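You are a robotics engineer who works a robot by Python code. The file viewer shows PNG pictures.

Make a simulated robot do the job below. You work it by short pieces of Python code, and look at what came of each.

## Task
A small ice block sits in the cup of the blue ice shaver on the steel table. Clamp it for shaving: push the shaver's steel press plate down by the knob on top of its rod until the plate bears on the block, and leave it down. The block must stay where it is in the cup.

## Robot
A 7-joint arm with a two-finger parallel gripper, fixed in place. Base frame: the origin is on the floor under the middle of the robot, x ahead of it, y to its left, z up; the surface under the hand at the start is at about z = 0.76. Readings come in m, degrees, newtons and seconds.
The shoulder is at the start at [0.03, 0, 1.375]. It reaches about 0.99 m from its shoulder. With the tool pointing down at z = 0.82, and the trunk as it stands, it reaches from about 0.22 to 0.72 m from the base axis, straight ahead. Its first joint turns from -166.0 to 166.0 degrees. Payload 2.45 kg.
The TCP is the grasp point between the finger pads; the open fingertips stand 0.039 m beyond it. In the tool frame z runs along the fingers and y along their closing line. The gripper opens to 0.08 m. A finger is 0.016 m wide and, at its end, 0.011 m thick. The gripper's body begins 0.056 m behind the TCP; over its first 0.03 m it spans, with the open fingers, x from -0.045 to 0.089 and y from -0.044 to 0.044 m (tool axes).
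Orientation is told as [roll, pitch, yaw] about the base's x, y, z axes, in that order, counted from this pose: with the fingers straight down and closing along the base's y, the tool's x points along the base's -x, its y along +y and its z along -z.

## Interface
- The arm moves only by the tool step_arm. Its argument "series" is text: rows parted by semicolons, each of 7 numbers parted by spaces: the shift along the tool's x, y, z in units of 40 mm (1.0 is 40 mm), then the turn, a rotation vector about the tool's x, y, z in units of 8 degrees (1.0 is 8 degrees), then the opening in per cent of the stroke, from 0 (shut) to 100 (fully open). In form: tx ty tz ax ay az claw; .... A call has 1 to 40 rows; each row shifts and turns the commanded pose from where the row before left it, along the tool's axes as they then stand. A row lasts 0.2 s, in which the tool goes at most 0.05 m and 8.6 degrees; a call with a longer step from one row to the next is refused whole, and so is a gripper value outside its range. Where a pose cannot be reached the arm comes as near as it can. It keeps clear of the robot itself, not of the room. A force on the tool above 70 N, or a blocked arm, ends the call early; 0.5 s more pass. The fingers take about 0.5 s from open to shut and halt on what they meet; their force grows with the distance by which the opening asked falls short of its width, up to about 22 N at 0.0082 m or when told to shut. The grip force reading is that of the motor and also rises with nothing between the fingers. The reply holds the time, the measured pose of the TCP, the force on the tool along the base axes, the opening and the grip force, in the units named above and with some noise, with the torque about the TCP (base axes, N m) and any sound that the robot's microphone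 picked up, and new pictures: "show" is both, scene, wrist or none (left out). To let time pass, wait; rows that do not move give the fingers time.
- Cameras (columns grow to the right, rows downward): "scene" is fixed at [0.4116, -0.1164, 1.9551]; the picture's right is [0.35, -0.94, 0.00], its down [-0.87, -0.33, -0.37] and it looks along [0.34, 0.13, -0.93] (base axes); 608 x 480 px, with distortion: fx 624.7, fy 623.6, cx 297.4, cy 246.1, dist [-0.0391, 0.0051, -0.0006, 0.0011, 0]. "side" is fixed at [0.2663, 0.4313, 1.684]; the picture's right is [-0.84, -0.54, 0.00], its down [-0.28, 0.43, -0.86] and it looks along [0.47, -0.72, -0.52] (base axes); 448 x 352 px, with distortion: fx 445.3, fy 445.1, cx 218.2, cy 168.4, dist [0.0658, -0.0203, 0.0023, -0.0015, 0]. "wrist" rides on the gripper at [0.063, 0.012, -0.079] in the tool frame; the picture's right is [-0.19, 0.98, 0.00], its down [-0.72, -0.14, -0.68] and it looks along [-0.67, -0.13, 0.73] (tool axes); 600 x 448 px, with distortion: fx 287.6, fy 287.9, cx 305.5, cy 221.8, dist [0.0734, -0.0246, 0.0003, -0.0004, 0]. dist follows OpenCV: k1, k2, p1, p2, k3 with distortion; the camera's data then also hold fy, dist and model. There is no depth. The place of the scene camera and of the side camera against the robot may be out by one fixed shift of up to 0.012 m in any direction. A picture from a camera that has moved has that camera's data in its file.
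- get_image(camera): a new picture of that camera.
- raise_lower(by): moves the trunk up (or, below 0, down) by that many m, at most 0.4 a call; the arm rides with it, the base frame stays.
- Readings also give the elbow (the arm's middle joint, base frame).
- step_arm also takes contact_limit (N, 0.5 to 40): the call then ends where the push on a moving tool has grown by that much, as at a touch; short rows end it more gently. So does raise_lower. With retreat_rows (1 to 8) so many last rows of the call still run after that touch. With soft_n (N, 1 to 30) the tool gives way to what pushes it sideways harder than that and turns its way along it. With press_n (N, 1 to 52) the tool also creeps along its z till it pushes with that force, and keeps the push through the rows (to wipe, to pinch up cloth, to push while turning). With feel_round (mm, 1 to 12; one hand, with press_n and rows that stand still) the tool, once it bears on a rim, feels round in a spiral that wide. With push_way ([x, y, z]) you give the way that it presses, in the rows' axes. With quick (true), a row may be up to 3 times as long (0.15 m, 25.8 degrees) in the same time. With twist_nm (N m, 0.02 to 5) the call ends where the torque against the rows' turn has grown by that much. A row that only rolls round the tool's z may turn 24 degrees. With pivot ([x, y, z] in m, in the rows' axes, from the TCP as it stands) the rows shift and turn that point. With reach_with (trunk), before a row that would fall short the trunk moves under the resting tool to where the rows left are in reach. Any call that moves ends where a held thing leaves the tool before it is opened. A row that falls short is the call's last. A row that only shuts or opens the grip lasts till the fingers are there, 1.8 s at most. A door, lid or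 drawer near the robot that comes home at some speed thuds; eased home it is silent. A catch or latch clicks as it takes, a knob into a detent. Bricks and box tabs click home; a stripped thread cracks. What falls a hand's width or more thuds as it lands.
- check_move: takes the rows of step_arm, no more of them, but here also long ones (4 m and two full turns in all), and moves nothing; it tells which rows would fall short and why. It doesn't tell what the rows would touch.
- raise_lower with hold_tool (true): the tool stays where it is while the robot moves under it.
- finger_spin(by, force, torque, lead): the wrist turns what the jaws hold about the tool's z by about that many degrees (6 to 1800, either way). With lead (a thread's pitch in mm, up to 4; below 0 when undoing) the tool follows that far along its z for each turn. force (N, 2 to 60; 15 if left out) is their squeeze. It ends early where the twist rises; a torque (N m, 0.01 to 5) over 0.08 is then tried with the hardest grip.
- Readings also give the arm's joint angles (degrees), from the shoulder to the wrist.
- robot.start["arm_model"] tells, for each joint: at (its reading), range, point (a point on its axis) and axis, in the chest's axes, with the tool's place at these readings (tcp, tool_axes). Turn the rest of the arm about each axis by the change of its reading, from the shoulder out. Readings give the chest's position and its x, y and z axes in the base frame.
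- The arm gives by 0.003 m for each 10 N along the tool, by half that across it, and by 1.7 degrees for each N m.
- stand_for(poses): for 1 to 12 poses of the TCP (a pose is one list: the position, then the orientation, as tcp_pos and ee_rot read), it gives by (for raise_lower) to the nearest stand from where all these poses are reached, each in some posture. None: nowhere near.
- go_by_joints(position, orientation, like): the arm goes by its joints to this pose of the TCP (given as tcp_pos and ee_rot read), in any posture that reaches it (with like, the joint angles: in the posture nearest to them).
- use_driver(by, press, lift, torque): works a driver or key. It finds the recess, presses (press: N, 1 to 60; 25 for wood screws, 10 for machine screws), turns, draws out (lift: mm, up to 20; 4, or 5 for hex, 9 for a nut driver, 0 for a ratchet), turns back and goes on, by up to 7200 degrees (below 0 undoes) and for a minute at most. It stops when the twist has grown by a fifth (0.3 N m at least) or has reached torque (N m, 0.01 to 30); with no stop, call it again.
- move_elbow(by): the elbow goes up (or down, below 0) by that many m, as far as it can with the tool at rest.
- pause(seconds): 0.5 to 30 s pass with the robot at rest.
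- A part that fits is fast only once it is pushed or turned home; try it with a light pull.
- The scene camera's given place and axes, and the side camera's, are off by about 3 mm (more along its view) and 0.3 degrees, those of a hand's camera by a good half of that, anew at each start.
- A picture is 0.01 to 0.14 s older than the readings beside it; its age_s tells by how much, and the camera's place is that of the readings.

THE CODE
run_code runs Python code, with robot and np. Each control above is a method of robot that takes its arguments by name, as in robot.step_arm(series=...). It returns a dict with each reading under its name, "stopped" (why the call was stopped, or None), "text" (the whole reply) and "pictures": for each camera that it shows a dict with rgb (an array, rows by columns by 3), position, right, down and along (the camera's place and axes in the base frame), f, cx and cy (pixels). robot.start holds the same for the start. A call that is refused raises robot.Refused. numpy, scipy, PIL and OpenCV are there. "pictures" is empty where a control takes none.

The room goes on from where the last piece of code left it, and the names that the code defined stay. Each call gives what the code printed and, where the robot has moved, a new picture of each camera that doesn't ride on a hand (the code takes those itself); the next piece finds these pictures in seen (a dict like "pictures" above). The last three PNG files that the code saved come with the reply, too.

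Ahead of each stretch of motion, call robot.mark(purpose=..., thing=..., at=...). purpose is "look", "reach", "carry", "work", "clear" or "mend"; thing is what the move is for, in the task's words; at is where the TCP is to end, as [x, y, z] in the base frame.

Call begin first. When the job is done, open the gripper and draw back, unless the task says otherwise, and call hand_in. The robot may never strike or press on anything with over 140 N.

Request:
begin()

```text
The code runs in /workdir/runs/start0.
time: 0.0
tcp_pos: [0.5347, 0.0137, 1.418]
ee_rot: [0.0, 0.0, 0.0]
wrist_force: [0.1, -0.2, -0.1]
wrist_torque: [-0.01, 0.0, -0.03]
grip_width: 0.08
gripper_force: 0.0
joint angles: [-3.4, 16.4, -2.2, 100.0, 0.7, 63.6, 1.0]
elbow: [0.1826, 0.0057, 1.7523]
trunk travel left (down, up): [-0.404, 0.136]
chest position: [0.0003, -0.0014, 1.3752]
chest axes: [[1.0, 0.0002, -0.0003], [-0.0002, 1.0, 0.0], [0.0003, 0.0, 1.0]]
at 0 s; pictures: scene, side
```

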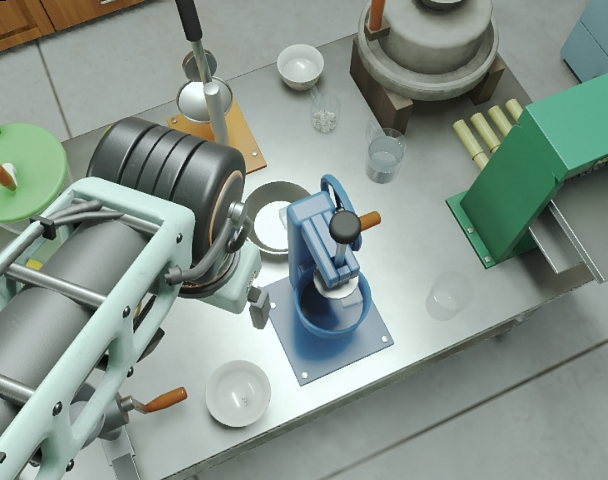

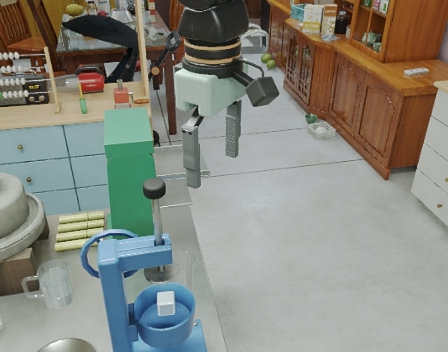

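```python
from PIL import Image
import cv2
print(robot.start.keys())
print(robot.start['text'])
P={}
for c in ['scene','side','wrist']:
    r=robot.get_image(camera=c)
    p=r['pictures'][c]; P[c]=p
    print(c,{k:v for k,v in p.items() if k!='rgb'})
def crop(p,box,s,name):
    im=Image.fromarray(p['rgb']).crop(box); im=im.resize((im.width*s,im.height*s),Image.BICUBIC); im.save(name)
crop(P['scene'],(260,160,420,400),5,'a.png')
crop(P['side'],(70,160,230,352),6,'b.png')
crop(P['wrist'],(0,0,600,448),2,'c.png')
```

```text
dict_keys(['stopped', 'text', 'time', 'tcp_pos', 'ee_rot', 'wrist_force', 'wrist_torque', 'grip_width', 'gripper_force', 'joint angles', 'elbow', 'trunk travel left (down, up)', 'chest position', 'chest axes', 'pictures', 'arm_model'])
time: 0.0
tcp_pos: [0.5347, 0.0137, 1.418]
ee_rot: [0.0, 0.0, 0.0]
wrist_force: [0.1, -0.2, -0.1]
wrist_torque: [-0.01, 0.0, -0.03]
grip_width: 0.08
gripper_force: 0.0
joint angles: [-3.4, 16.4, -2.2, 100.0, 0.7, 63.6, 1.0]
elbow: [0.1826, 0.0057, 1.7523]
trunk travel left (down, up): [-0.404, 0.136]
chest position: [0.0003, -0.0014, 1.3752]
chest axes: [[1.0, 0.0002, -0.0003], [-0.0002, 1.0, 0.0], [0.0003, 0.0, 1.0]]
scene {'position': array([ 0.4116, -0.1164,  1.9551]), 'right': array([ 0.3528, -0.9357,  0.    ]), 'down': array([-0.8709, -0.3284, -0.3656]), 'along': array([ 0.3421,  0.129 , -0.9308]), 'f': 624.7, 'cx': 297.4, 'cy': 246.1, 'fy': 623.6, 'dist': array([-0.0391,  0.0051, -0.0006,  0.0011,  0.    ]), 'model': 'radial', 'age_s': 0.075}
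side {'position': array([0.2663, 0.4313, 1.684 ]), 'right': array([-0.839 , -0.5441,  0.    ]), 'down': array([-0.2804,  0.4324, -0.857 ]), 'along': array([ 0.4663, -0.719 , -0.5153]), 'f': 445.3, 'cx': 218.2, 'cy': 168.4, 'fy': 445.1, 'dist': array([ 0.0658, -0.0203,  0.0023, -0.0015,  0.    ]), 'model': 'radial', 'age_s': 0.094}
wrist {'position': array([0.473 , 0.0266, 1.4979]), 'right': array([0.1925, 0.9813, 0.001 ]), 'down': array([ 0.7193, -0.1418,  0.68  ]), 'along': array([ 0.6674, -0.1303, -0.7332]), 'f': 287.6, 'cx': 305.5, 'cy': 221.8, 'fy': 287.9, 'dist': array([ 0.0734, -0.0246,  0.0003, -0.0004,  0.    ]), 'model': 'radial', 'age_s': 0.106}
at 0 s; pictures: a.png, b.png, c.png
```

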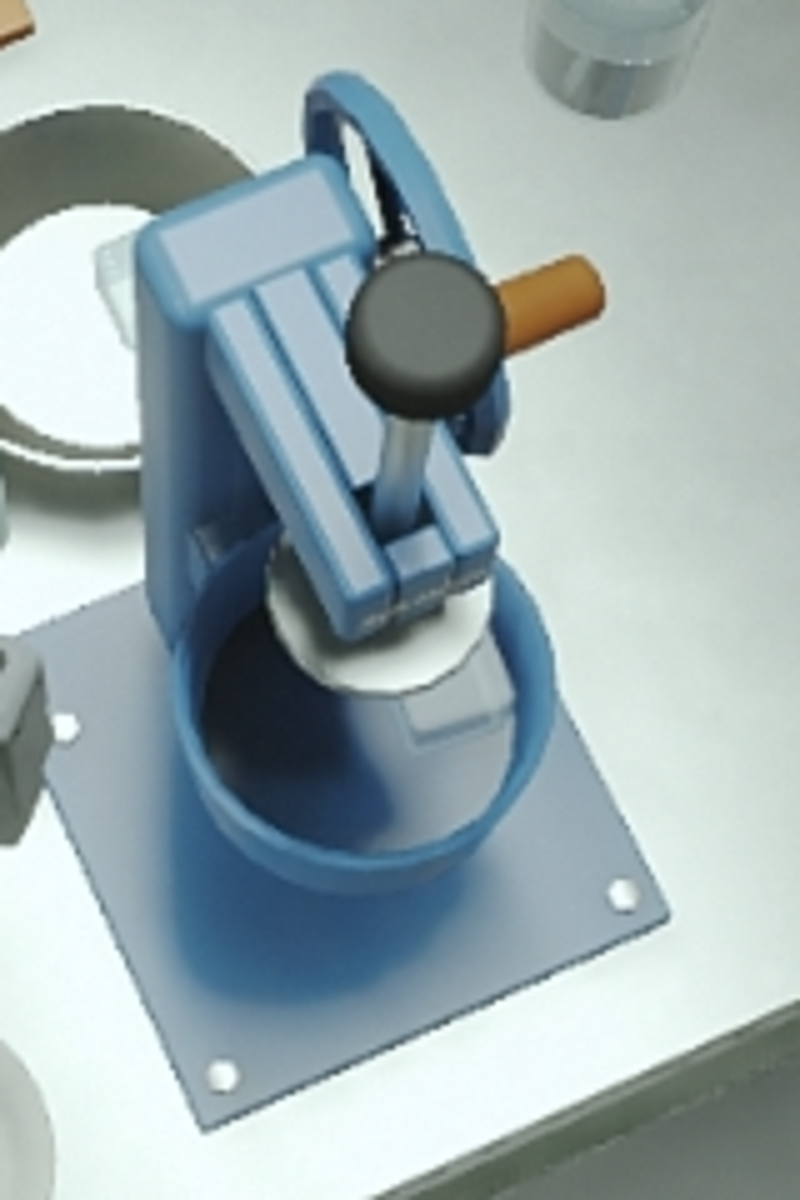

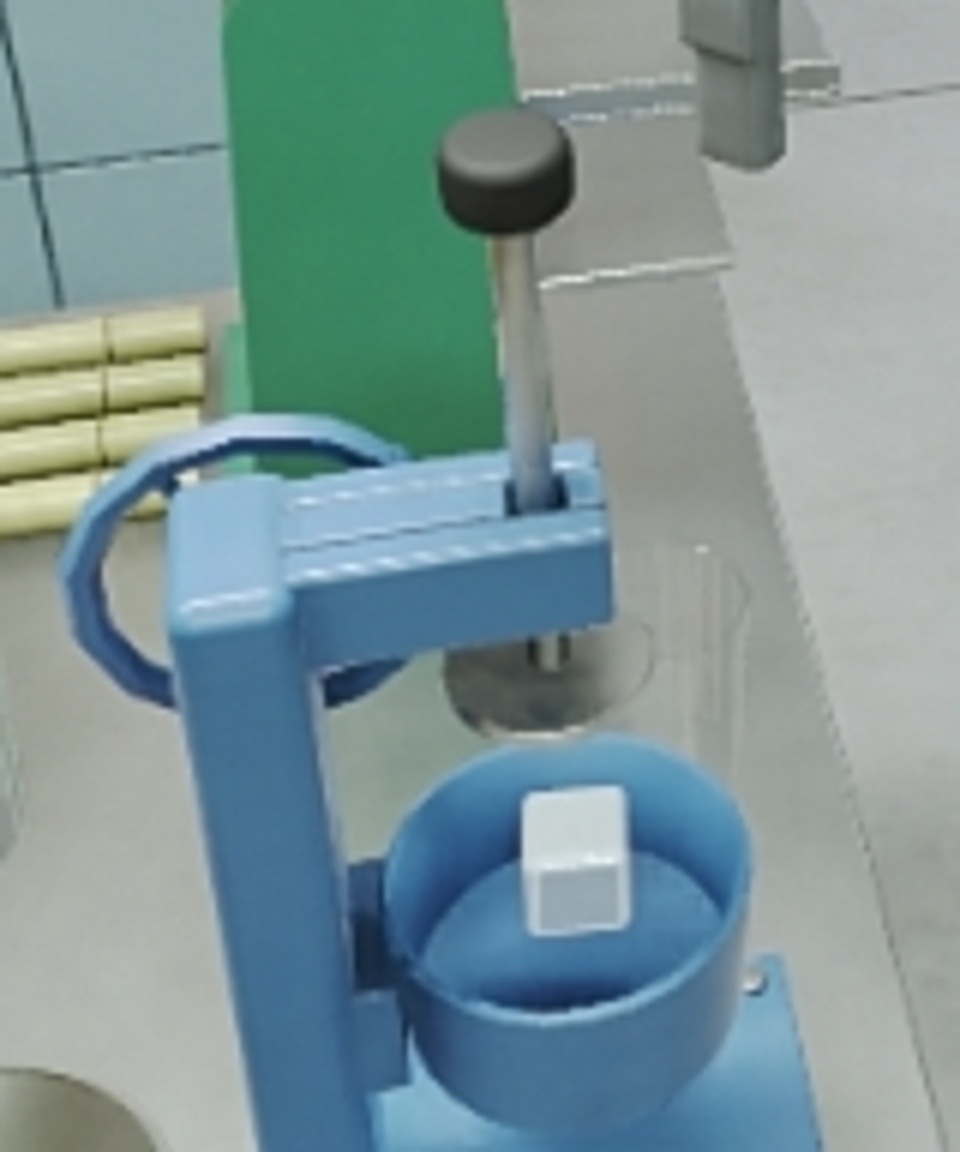

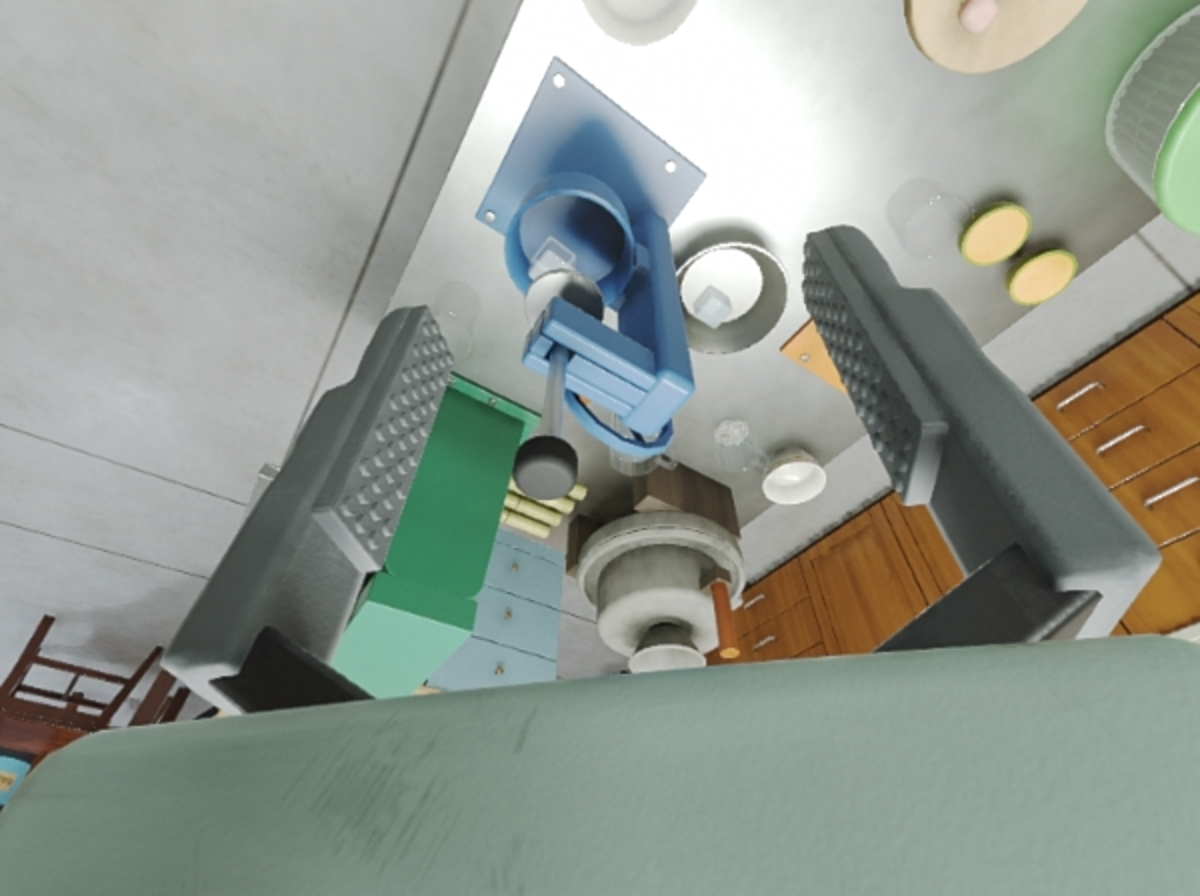

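```python
def ray(p,uv):
    K=np.array([[p['f'],0,p['cx']],[0,p['fy'],p['cy']],[0,0,1]])
    x=cv2.undistortPoints(np.array([[uv]],float),K,np.array(p['dist']))[0,0]
    d=p['right']*x[0]+p['down']*x[1]+p['along']; return np.array(p['position']),d/np.linalg.norm(d)
def tri(obs):
    A=np.zeros((3,3));b=np.zeros(3);R=[]
    for p,uv in obs:
        o,d=ray(p,uv);M=np.eye(3)-np.outer(d,d);A+=M;b+=M@o;R.append((o,M))
    x=np.linalg.solve(A,b);return x.round(4),[round(float(np.linalg.norm(M@(x-o))),4) for o,M in R]
def proj(p,X):
    v=np.array(X)-p['position'];c=np.array([v@p['right'],v@p['down'],v@p['along']])
    K=np.array([[p['f'],0,p['cx']],[0,p['fy'],p['cy']],[0,0,1]])
    return cv2.projectPoints(c[None],np.zeros(3),np.zeros(3),K,np.array(p['dist']))[0][0,0]
sc=lambda u,v:(P['scene'],(260+u/5-.5,160+v/5-.5))
sd=lambda u,v:(P['side'],(70+u/6-.5,160+v/6-.5))
wr=lambda u,v:(P['wrist'],(u/2-.5,v/2-.5))
k=[sc(426,335),sd(506,171),wr(545.5,467.5)]
print('knob',tri(k),tri(k[:2]),tri(k[1:]),tri([k[0],k[2]]))
print('rod at arm',tri([sc(396,520),sd(536,497)]))
print('plate',tri([sc(380,590),sd(548,668),wr(564,303)]))
print('cup rim',tri([sc(364,685),sd(570,880),wr(570,252)]))
print('block top',tri([sc(450,665),sd(576,825),wr(549,268)]))
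print('base bolt',tri([sc(623,893),sd(756,982),wr(490,216)]))
crop(P['wrist'],(230,70,370,260),6,'c.png')
```

```text
knob (array([ 0.7198, -0.0632,  1.2429]), [0.0012, 0.0038, 0.0027]) (array([ 0.7201, -0.0624,  1.2448]), [0.0024, 0.0024]) (array([ 0.7224, -0.0645,  1.241 ]), [0.0032, 0.0032]) (array([ 0.719 , -0.0637,  1.2407]), [0.0007, 0.0007])
rod at arm (array([ 0.7182, -0.0633,  1.1197]), [0.0039, 0.0039])
plate (array([ 0.7181, -0.0626,  1.045 ]), [0.0007, 0.0051, 0.0051])
cup rim (array([ 0.717 , -0.0627,  0.9462]), [0.0012, 0.0043, 0.0049])
block top (array([ 0.7345, -0.0882,  0.9395]), [0.0021, 0.005, 0.0071])
base bolt (array([ 0.7244, -0.1751,  0.7786]), [0.0008, 0.0021, 0.0028])
at 0 s; pictures: c.png
```

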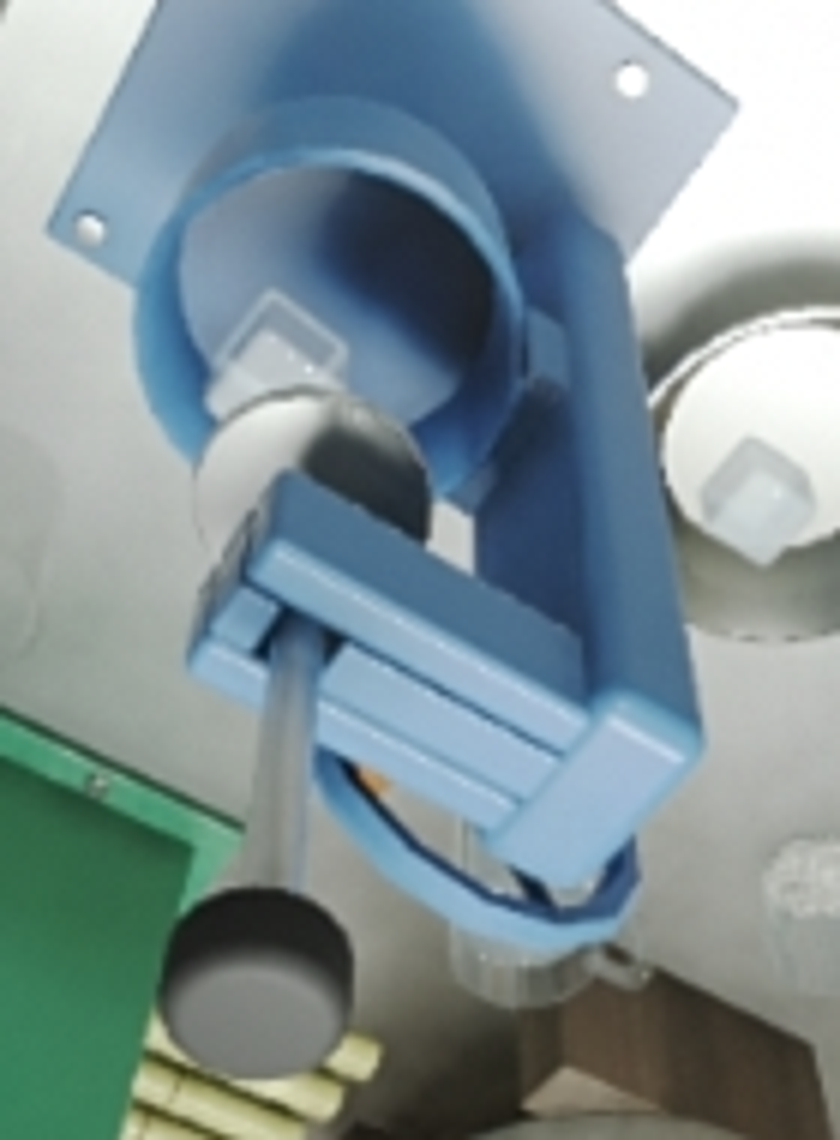

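```python
def rows(pts,claws):
    out=[]
    for a,b,c in zip(pts[:-1],pts[1:],claws):
        d=(np.array(b)-np.array(a))/0.04
        out.append(f"{-d[0]:.4f} {d[1]:.4f} {-d[2]:.4f} 0 0 0 {c:.0f}")
    return '; '.join(out)
p0=np.array(robot.start['tcp_pos']); p1=np.array([0.7195,-0.0635,1.315])
c1=np.array([0.7195,-0.0635,1.385])
n=10
s=np.linspace(0,1,n+1); s=0.5*s+0.5*(3*s**2-2*s**3)
pts=[(1-t)**2*p0+2*t*(1-t)*c1+t*t*p1 for t in s]
print([round(float(np.linalg.norm(b-a)),3) for a,b in zip(pts[:-1],pts[1:])])
app=rows(pts,[80,60,40,20,0,0,0,0,0,0])
print(robot.check_move(series=app+'; 0 0 1 0 0 0 0; 0 0 1 0 0 0 0; 0 0 1 0 0 0 0; 0 0 0.6 0 0 0 0')['text'])
```

```text
[0.025, 0.032, 0.035, 0.034, 0.03, 0.026, 0.02, 0.016, 0.012, 0.009]
every row is in reach
at 0 s; pictures: scene, side
```

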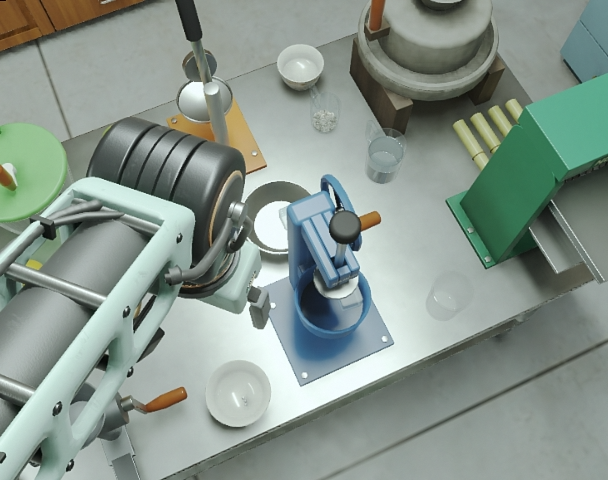

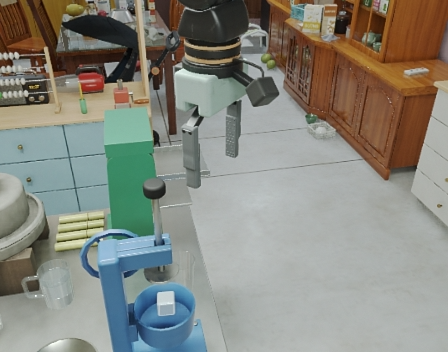

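```python
robot.mark(purpose="reach",thing="knob on top of the press plate's rod",at=p1.tolist())
r=robot.step_arm(series=app,show='both')
print(r['text'])
Q={c:robot.get_image(camera=c)['pictures'][c] for c in ['scene','side','wrist']}
crop(Q['side'],(70,120,230,352),5,'b.png')
crop(Q['wrist'],(0,0,600,448),2,'c.png')
```

```text
time: 3.2
tcp_pos: [0.721, -0.0627, 1.3147]
ee_rot: [0.0, 0.2, 0.0]
wrist_force: [-0.9, -0.6, 0.3]
wrist_torque: [0.03, 0.03, 0.01]
grip_width: 0.0
gripper_force: 21.6
joint angles: [3.8, 48.4, -2.8, 62.4, 2.2, 69.5, -6.5]
elbow: [0.3594, -0.0228, 1.6154]
joints allow a turn about the tool's z of: [200.0, -190.0]
trunk travel left (down, up): [-0.404, 0.136]
chest position: [0.0005, -0.0015, 1.3752]
chest axes: [[1.0, 0.0002, -0.0004], [-0.0002, 1.0, 0.0], [0.0004, 0.0, 1.0]]
at 3 s; pictures: scene, side, b.png, c.png
```

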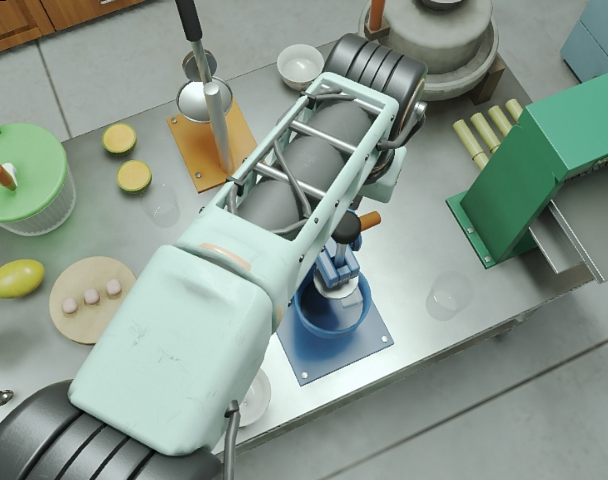

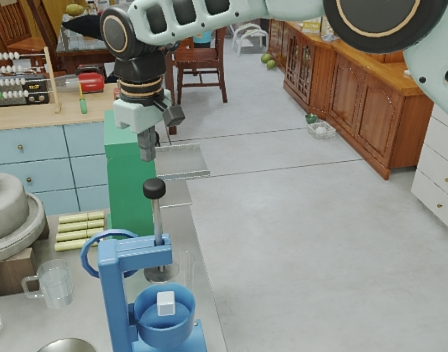

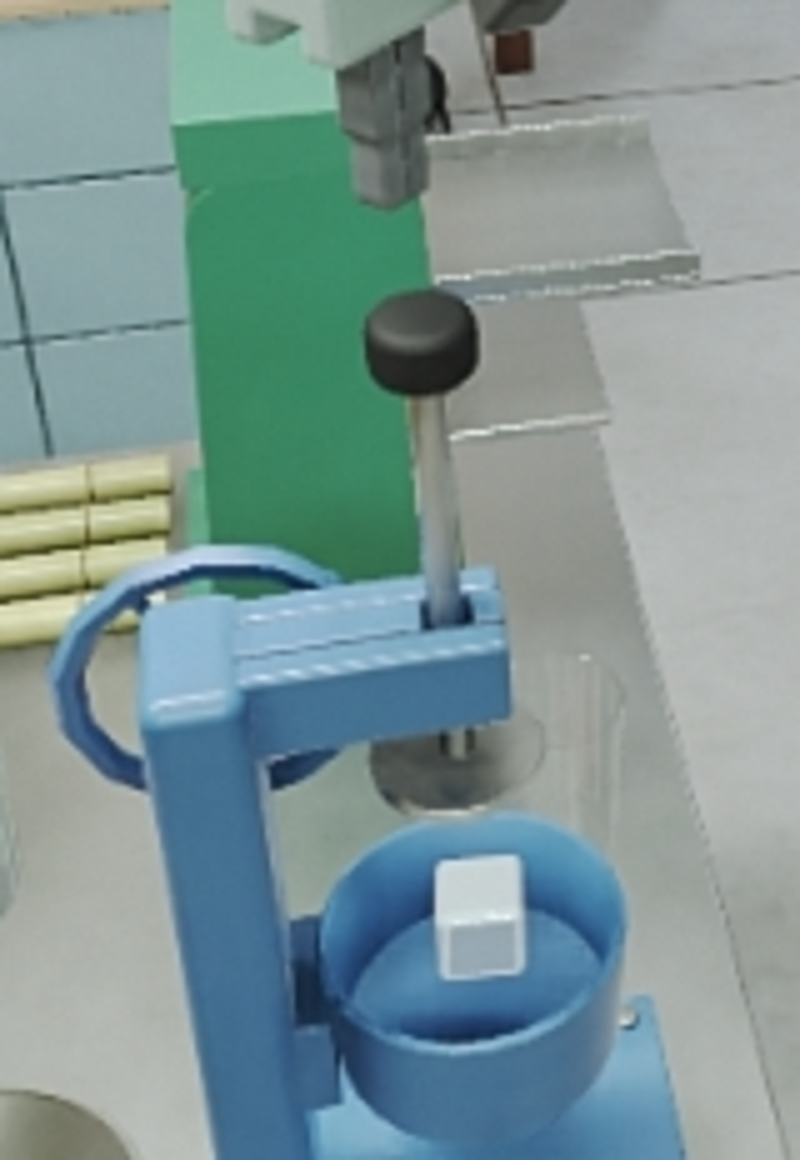

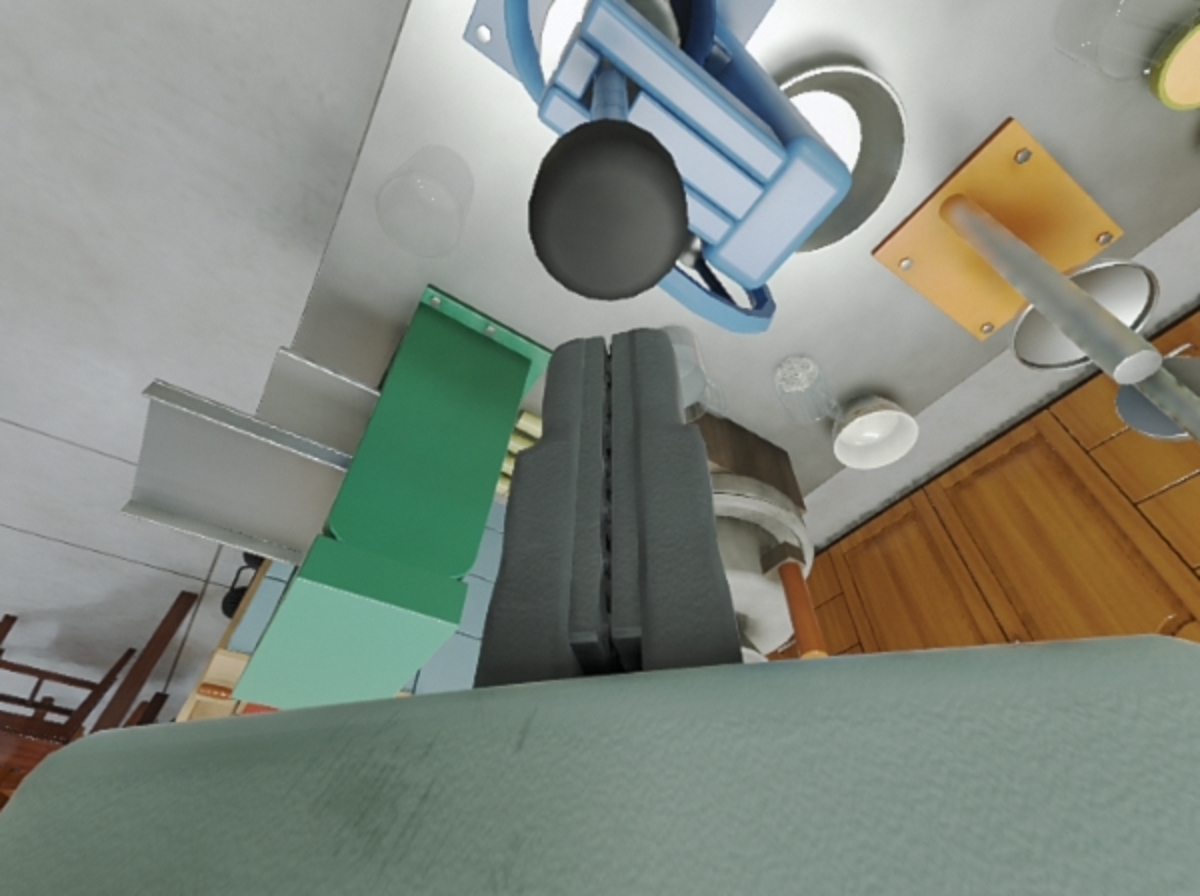

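```python
w2=(Q['wrist'],(608.5/2-.5,210/2-.5))
print(tri([k[2],w2]),tri([k[1],w2]),tri(k+[w2]))
tip=np.array(r['tcp_pos'])-[0,0,.039]
print((proj(Q['side'],tip)+.5-[70,120])*5,(proj(Q['wrist'],tip)+.5)*2)
for p,uv,w in [(Q['wrist'],w2[1],158/2),(P['wrist'],k[2][1],193/6),(P['scene'],k[0][1],158/5),(P['side'],k[1][1],137/6)]:
    a=ray(p,(uv[0]-w/2,uv[1]))[1];b=ray(p,(uv[0]+w/2,uv[1]))[1]
    an=np.arccos(a@b);o,d=ray(p,uv)
    print(an,o+d*0.020/np.sin(an/2), np.linalg.norm(o-[0.72,-0.0635,1.238])*2*np.sin(an/2))
```

```text
(array([ 0.7129, -0.0626,  1.2461]), [0.0005, 0.0005]) (array([ 0.7162, -0.0609,  1.247 ]), [0.0042, 0.0042]) (array([ 0.7173, -0.0627,  1.2443]), [0.001, 0.0051, 0.0018, 0.0037])
[420.11413109 269.86822459] [616.7090125  297.19701609]
0.25039561285621226 [ 0.71321148 -0.06316795  1.24479465] 0.04219179315219921
0.10979472611398997 [ 0.71676694 -0.06357753  1.24235075] 0.04057026929673843
0.05026953367890289 [ 0.72581639 -0.06209096  1.22598597] 0.03932647284244811
0.049891793157928674 [ 0.72219675 -0.06152623  1.24560187] 0.040207089904777456
at 3 s; pictures: none, as the robot has not moved
```

```python
from PIL import ImageDraw
def draw(p,box,s,pts,name):
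    im=Image.fromarray(p['rgb']).crop(box); im=im.resize((im.width*s,im.height*s),Image.BICUBIC);D=ImageDraw.Draw(im)
    for X,c in pts:
        u=(proj(p,X)+.5-box[:2])*s;D.ellipse([u[0]-3,u[1]-3,u[0]+3,u[1]+3],fill=c)
    im.save(name)
t0=p0;t1=np.array(r['tcp_pos'])
draw(P['side'],(150,60,290,210),6,[(t0+[0,y,-z],c) for y in(-.0455,.0455) for z,c in((0,'red'),(.02,'yellow'),(.039,'cyan'))],'a.png')
draw(Q['side'],(100,80,200,230),7,[(t1+[0,0,-z],c) for z,c in((-.056,'blue'),(0,'red'),(.02,'yellow'),(.039,'cyan'))],'b.png')
draw(Q['wrist'],(200,40,420,360),4,[(t1+[-.008,y,-z],c) for y in(-.011,0,.011) for z,c in((0,'red'),(.02,'yellow'),(.039,'cyan'))],'c.png')
print(Q['wrist']['position'],Q['wrist']['along'])
print('tip',tri([(Q['side'],(70+410/5-.5,120+200/5-.5)),(Q['wrist'],(608/2-.5,334/2-.5))]))
```

```text
[ 0.6578 -0.0513  1.3946] [ 0.665  -0.131  -0.7353]
tip (array([ 0.7172, -0.0616,  1.3036]), [0.0039, 0.0039])
at 3 s; pictures: a.png, b.png, c.png
```

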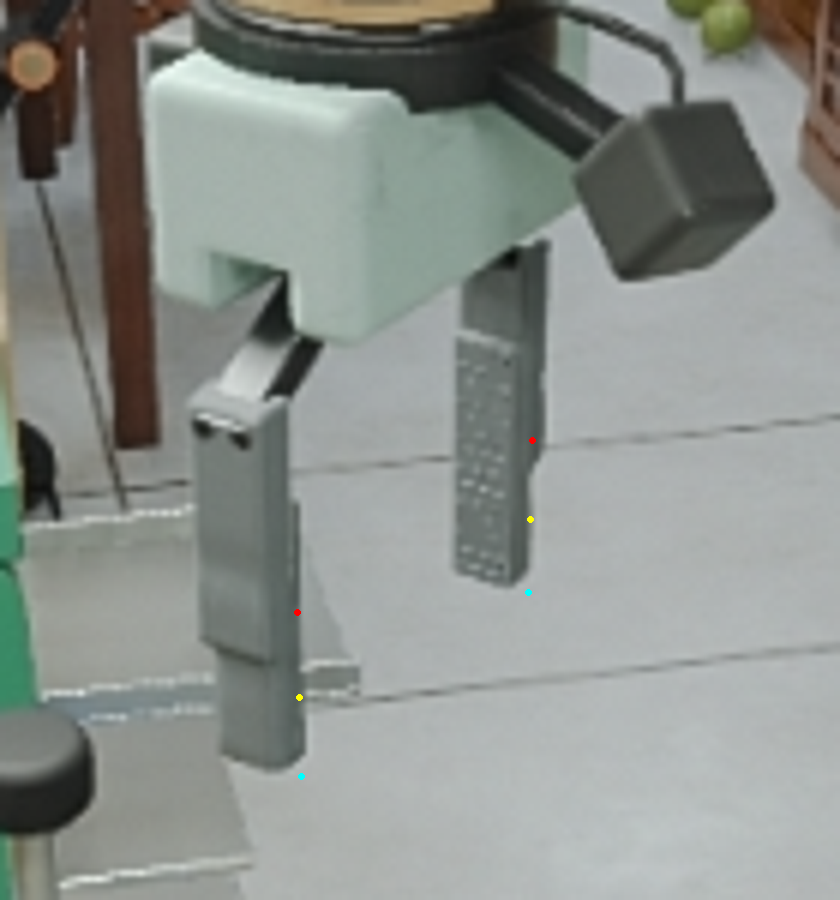

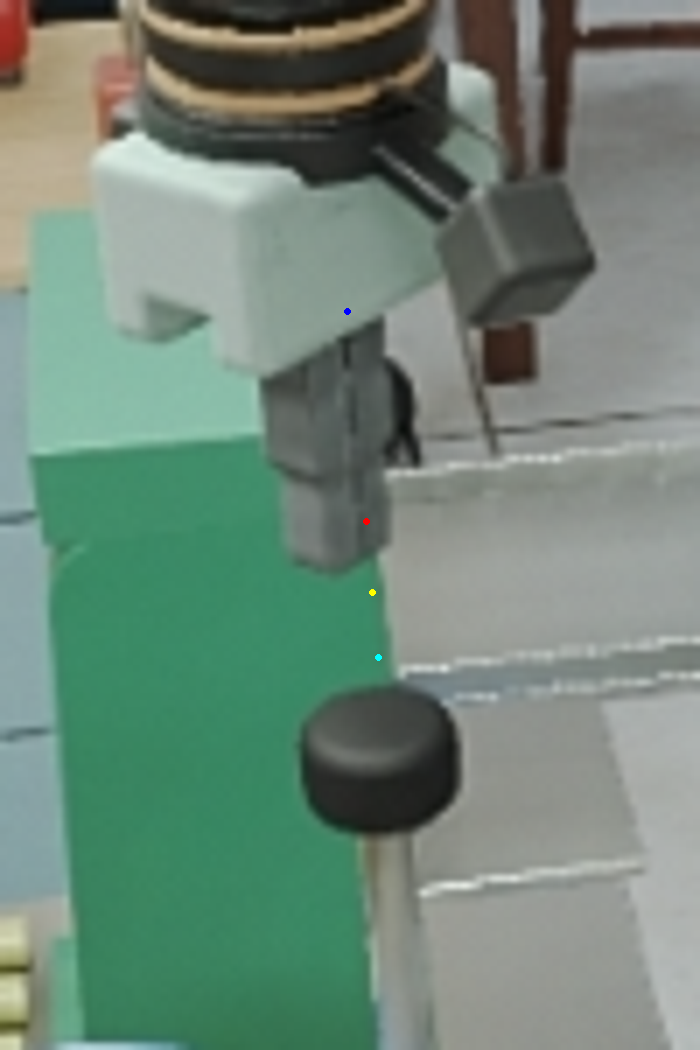

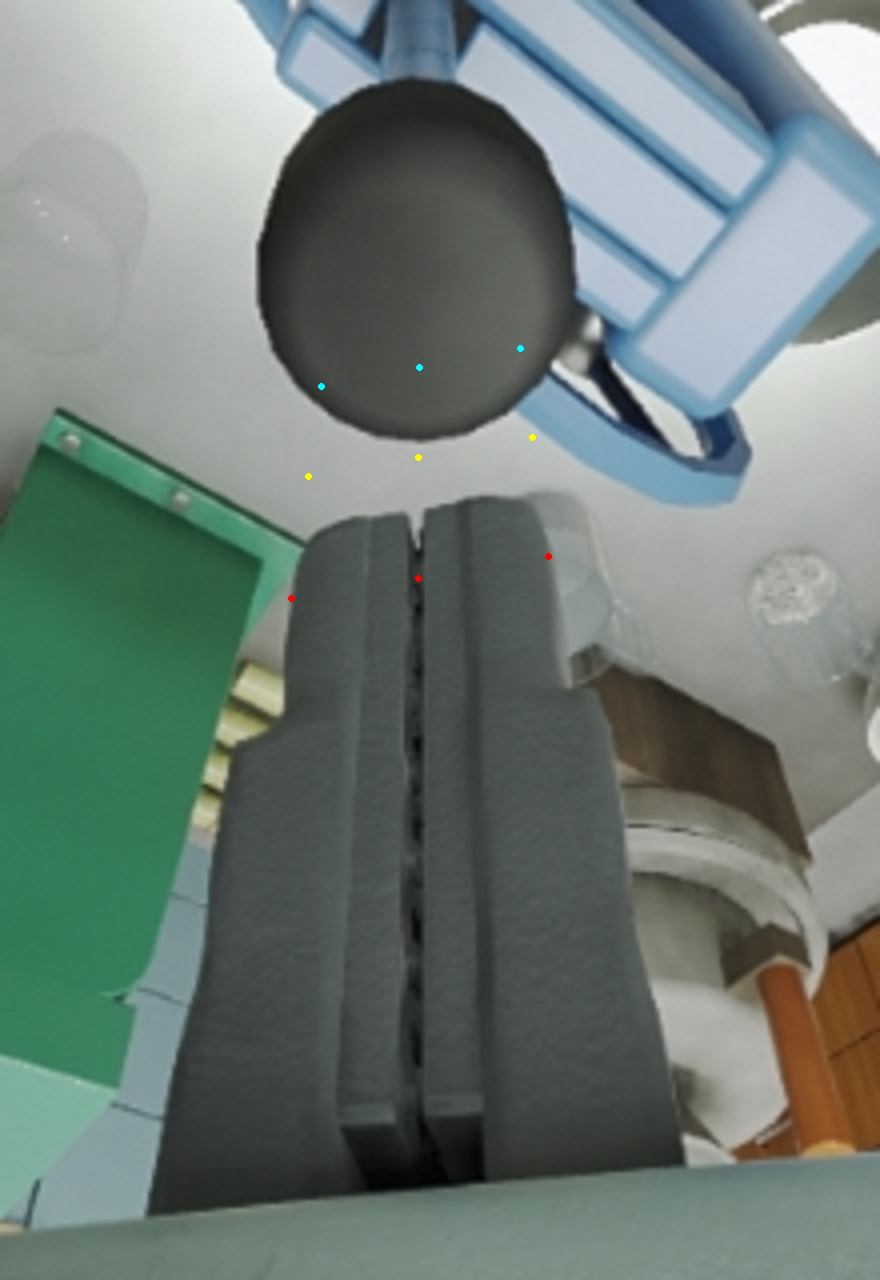

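```python
a=np.array(r['tcp_pos']); b=np.array([0.714,-0.063,1.275])
robot.mark(purpose="reach",thing="knob on top of the press plate's rod",at=b.tolist())
pts=[a,a+(b-a)*[.45,.45,.3],a+(b-a)*[.9,.9,.72],b]
r=robot.step_arm(series=rows(pts,[0]*3)); print(r['text'])
robot.mark(purpose="work",thing="knob: push the press plate down onto the ice block",at=[0.714,-0.063,1.165])
r=robot.step_arm(series='; '.join(['0 0 0.125 0 0 0 0']*17),contact_limit=22,show='both'); print(r['text'])
Q={c:robot.get_image(camera=c)['pictures'][c] for c in ['scene','side','wrist']}
crop(Q['side'],(70,160,230,352),6,'b.png')
crop(Q['wrist'],(0,0,600,448),2,'c.png')
```

```text
time: 4.5
tcp_pos: [0.7124, -0.0632, 1.2773]
ee_rot: [0.0, 0.2, 0.0]
wrist_force: [0.1, -0.1, 0.0]
wrist_torque: [0.02, 0.0, 0.0]
grip_width: 0.0
gripper_force: 21.9
joint angles: [3.9, 49.1, -2.7, 67.2, 2.3, 64.0, -6.6]
elbow: [0.3626, -0.0262, 1.6122]
joints allow a turn about the tool's z of: [200.0, -190.0]
trunk travel left (down, up): [-0.404, 0.136]
chest position: [0.0004, -0.0014, 1.3752]
chest axes: [[1.0, 0.0002, -0.0004], [-0.0002, 1.0, 0.0], [0.0004, 0.0, 1.0]]
time: 8.5
tcp_pos: [0.7121, -0.0646, 1.1915]
ee_rot: [0.0, 0.3, 0.0]
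wrist_force: [-2.3, 1.3, 2.9]
wrist_torque: [0.05, 0.05, 0.01]
grip_width: 0.0
gripper_force: 17.1
joint angles: [4.0, 55.1, -2.4, 69.4, 2.4, 55.8, -6.8]
elbow: [0.3851, -0.0286, 1.5781]
joints allow a turn about the tool's z of: [210.0, -190.0]
trunk travel left (down, up): [-0.404, 0.136]
chest position: [0.0004, -0.0014, 1.3752]
chest axes: [[1.0, -0.0005, -0.0003], [0.0005, 1.0, -0.0001], [0.0003, 0.0001, 1.0]]
at 9 s; pictures: scene, side, b.png, c.png
```

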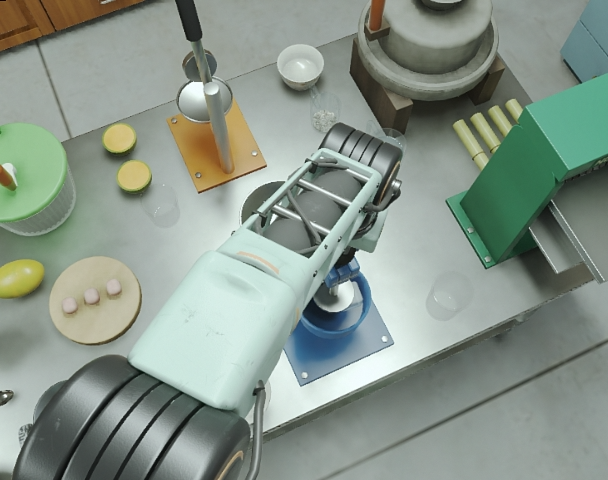

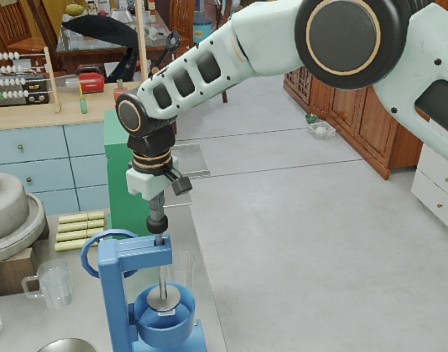

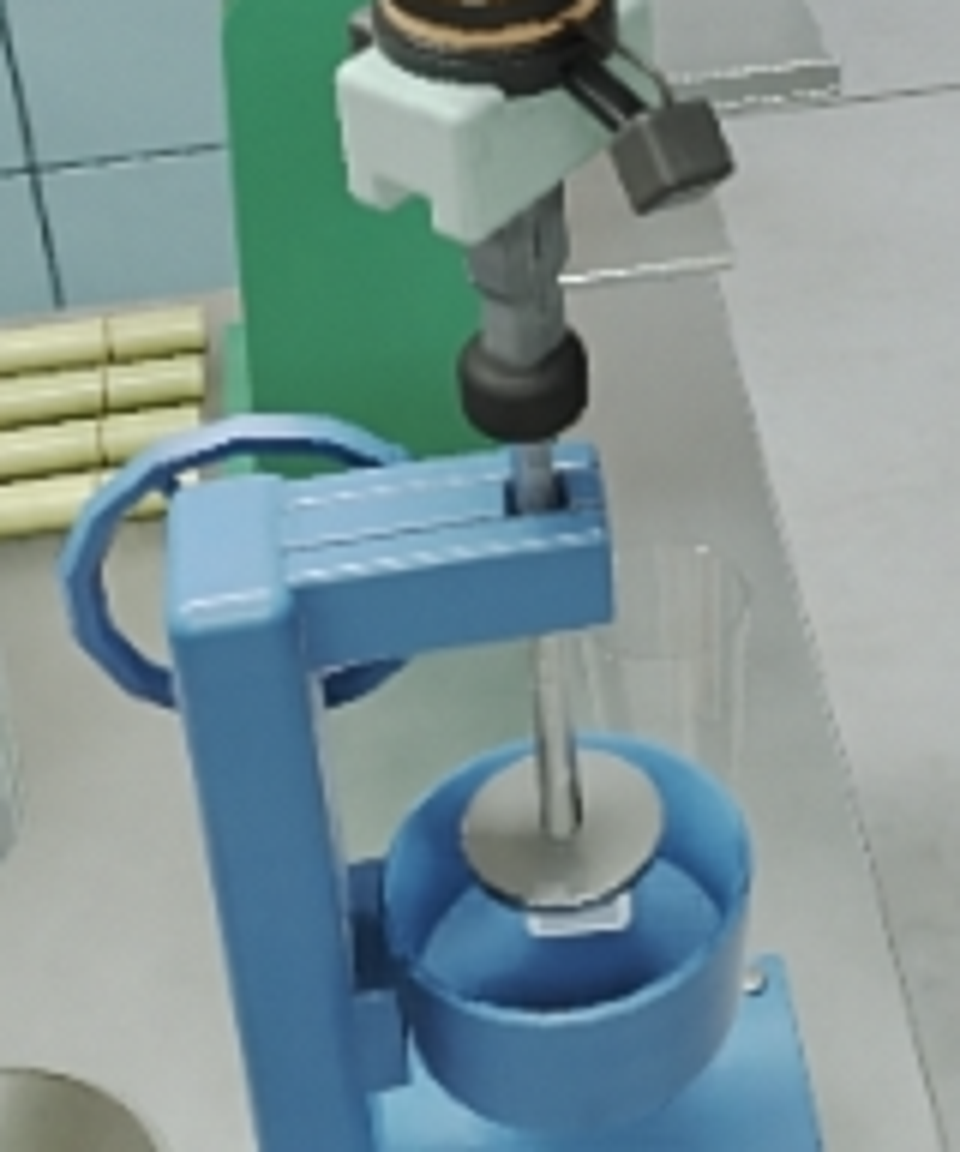

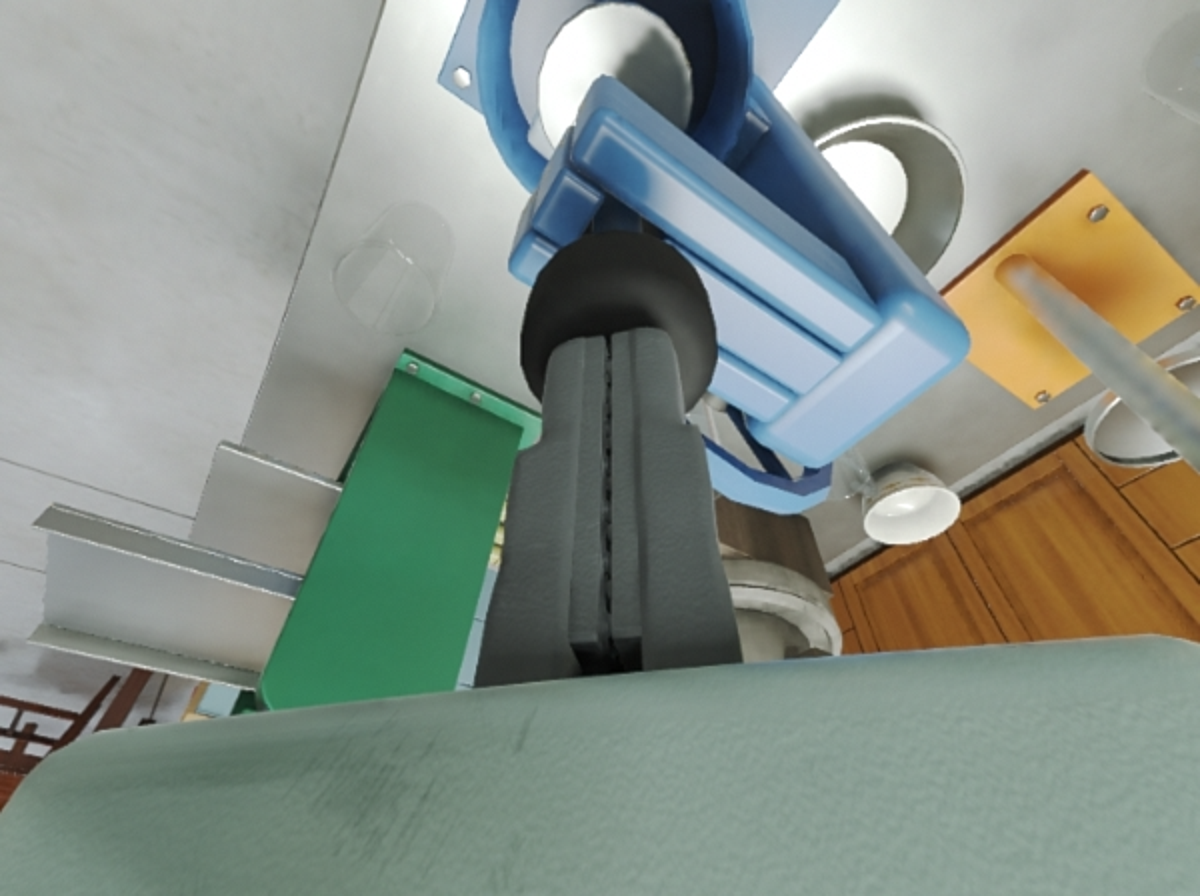

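```python
r=robot.step_arm(series='; '.join(['0 0 0.09 0 0 0 0']*3+['0 0 0.04 0 0 0 0']*20),contact_limit=9,show='both'); print(r['text'])
Q={c:robot.get_image(camera=c)['pictures'][c] for c in ['scene','side','wrist']}
crop(Q['scene'],(260,160,420,400),5,'a.png')
crop(Q['side'],(70,160,230,352),6,'b.png')
crop(Q['wrist'],(0,0,600,448),2,'c.png')
```

```text
time: 12.4
tcp_pos: [0.7126, -0.0626, 1.1665]
ee_rot: [0.0, 0.2, 0.0]
wrist_force: [-1.5, -0.2, 2.8]
wrist_torque: [0.0, -0.04, 0.05]
grip_width: 0.0
gripper_force: 17.6
joint angles: [4.0, 57.3, -2.3, 69.3, 2.4, 53.7, -6.7]
elbow: [0.3923, -0.0282, 1.5612]
joints allow a turn about the tool's z of: [210.0, -190.0]
trunk travel left (down, up): [-0.404, 0.136]
chest position: [0.0001, -0.0014, 1.3752]
chest axes: [[1.0, -0.0002, -0.0001], [0.0002, 1.0, 0.0], [0.0001, 0.0, 1.0]]
stopped in row 17: the force on the tool changed by as much as was asked; the commanded pose now lies on the row's line, as far along as the tool got
at 12 s; pictures: scene, side, a.png, b.png, c.png
```

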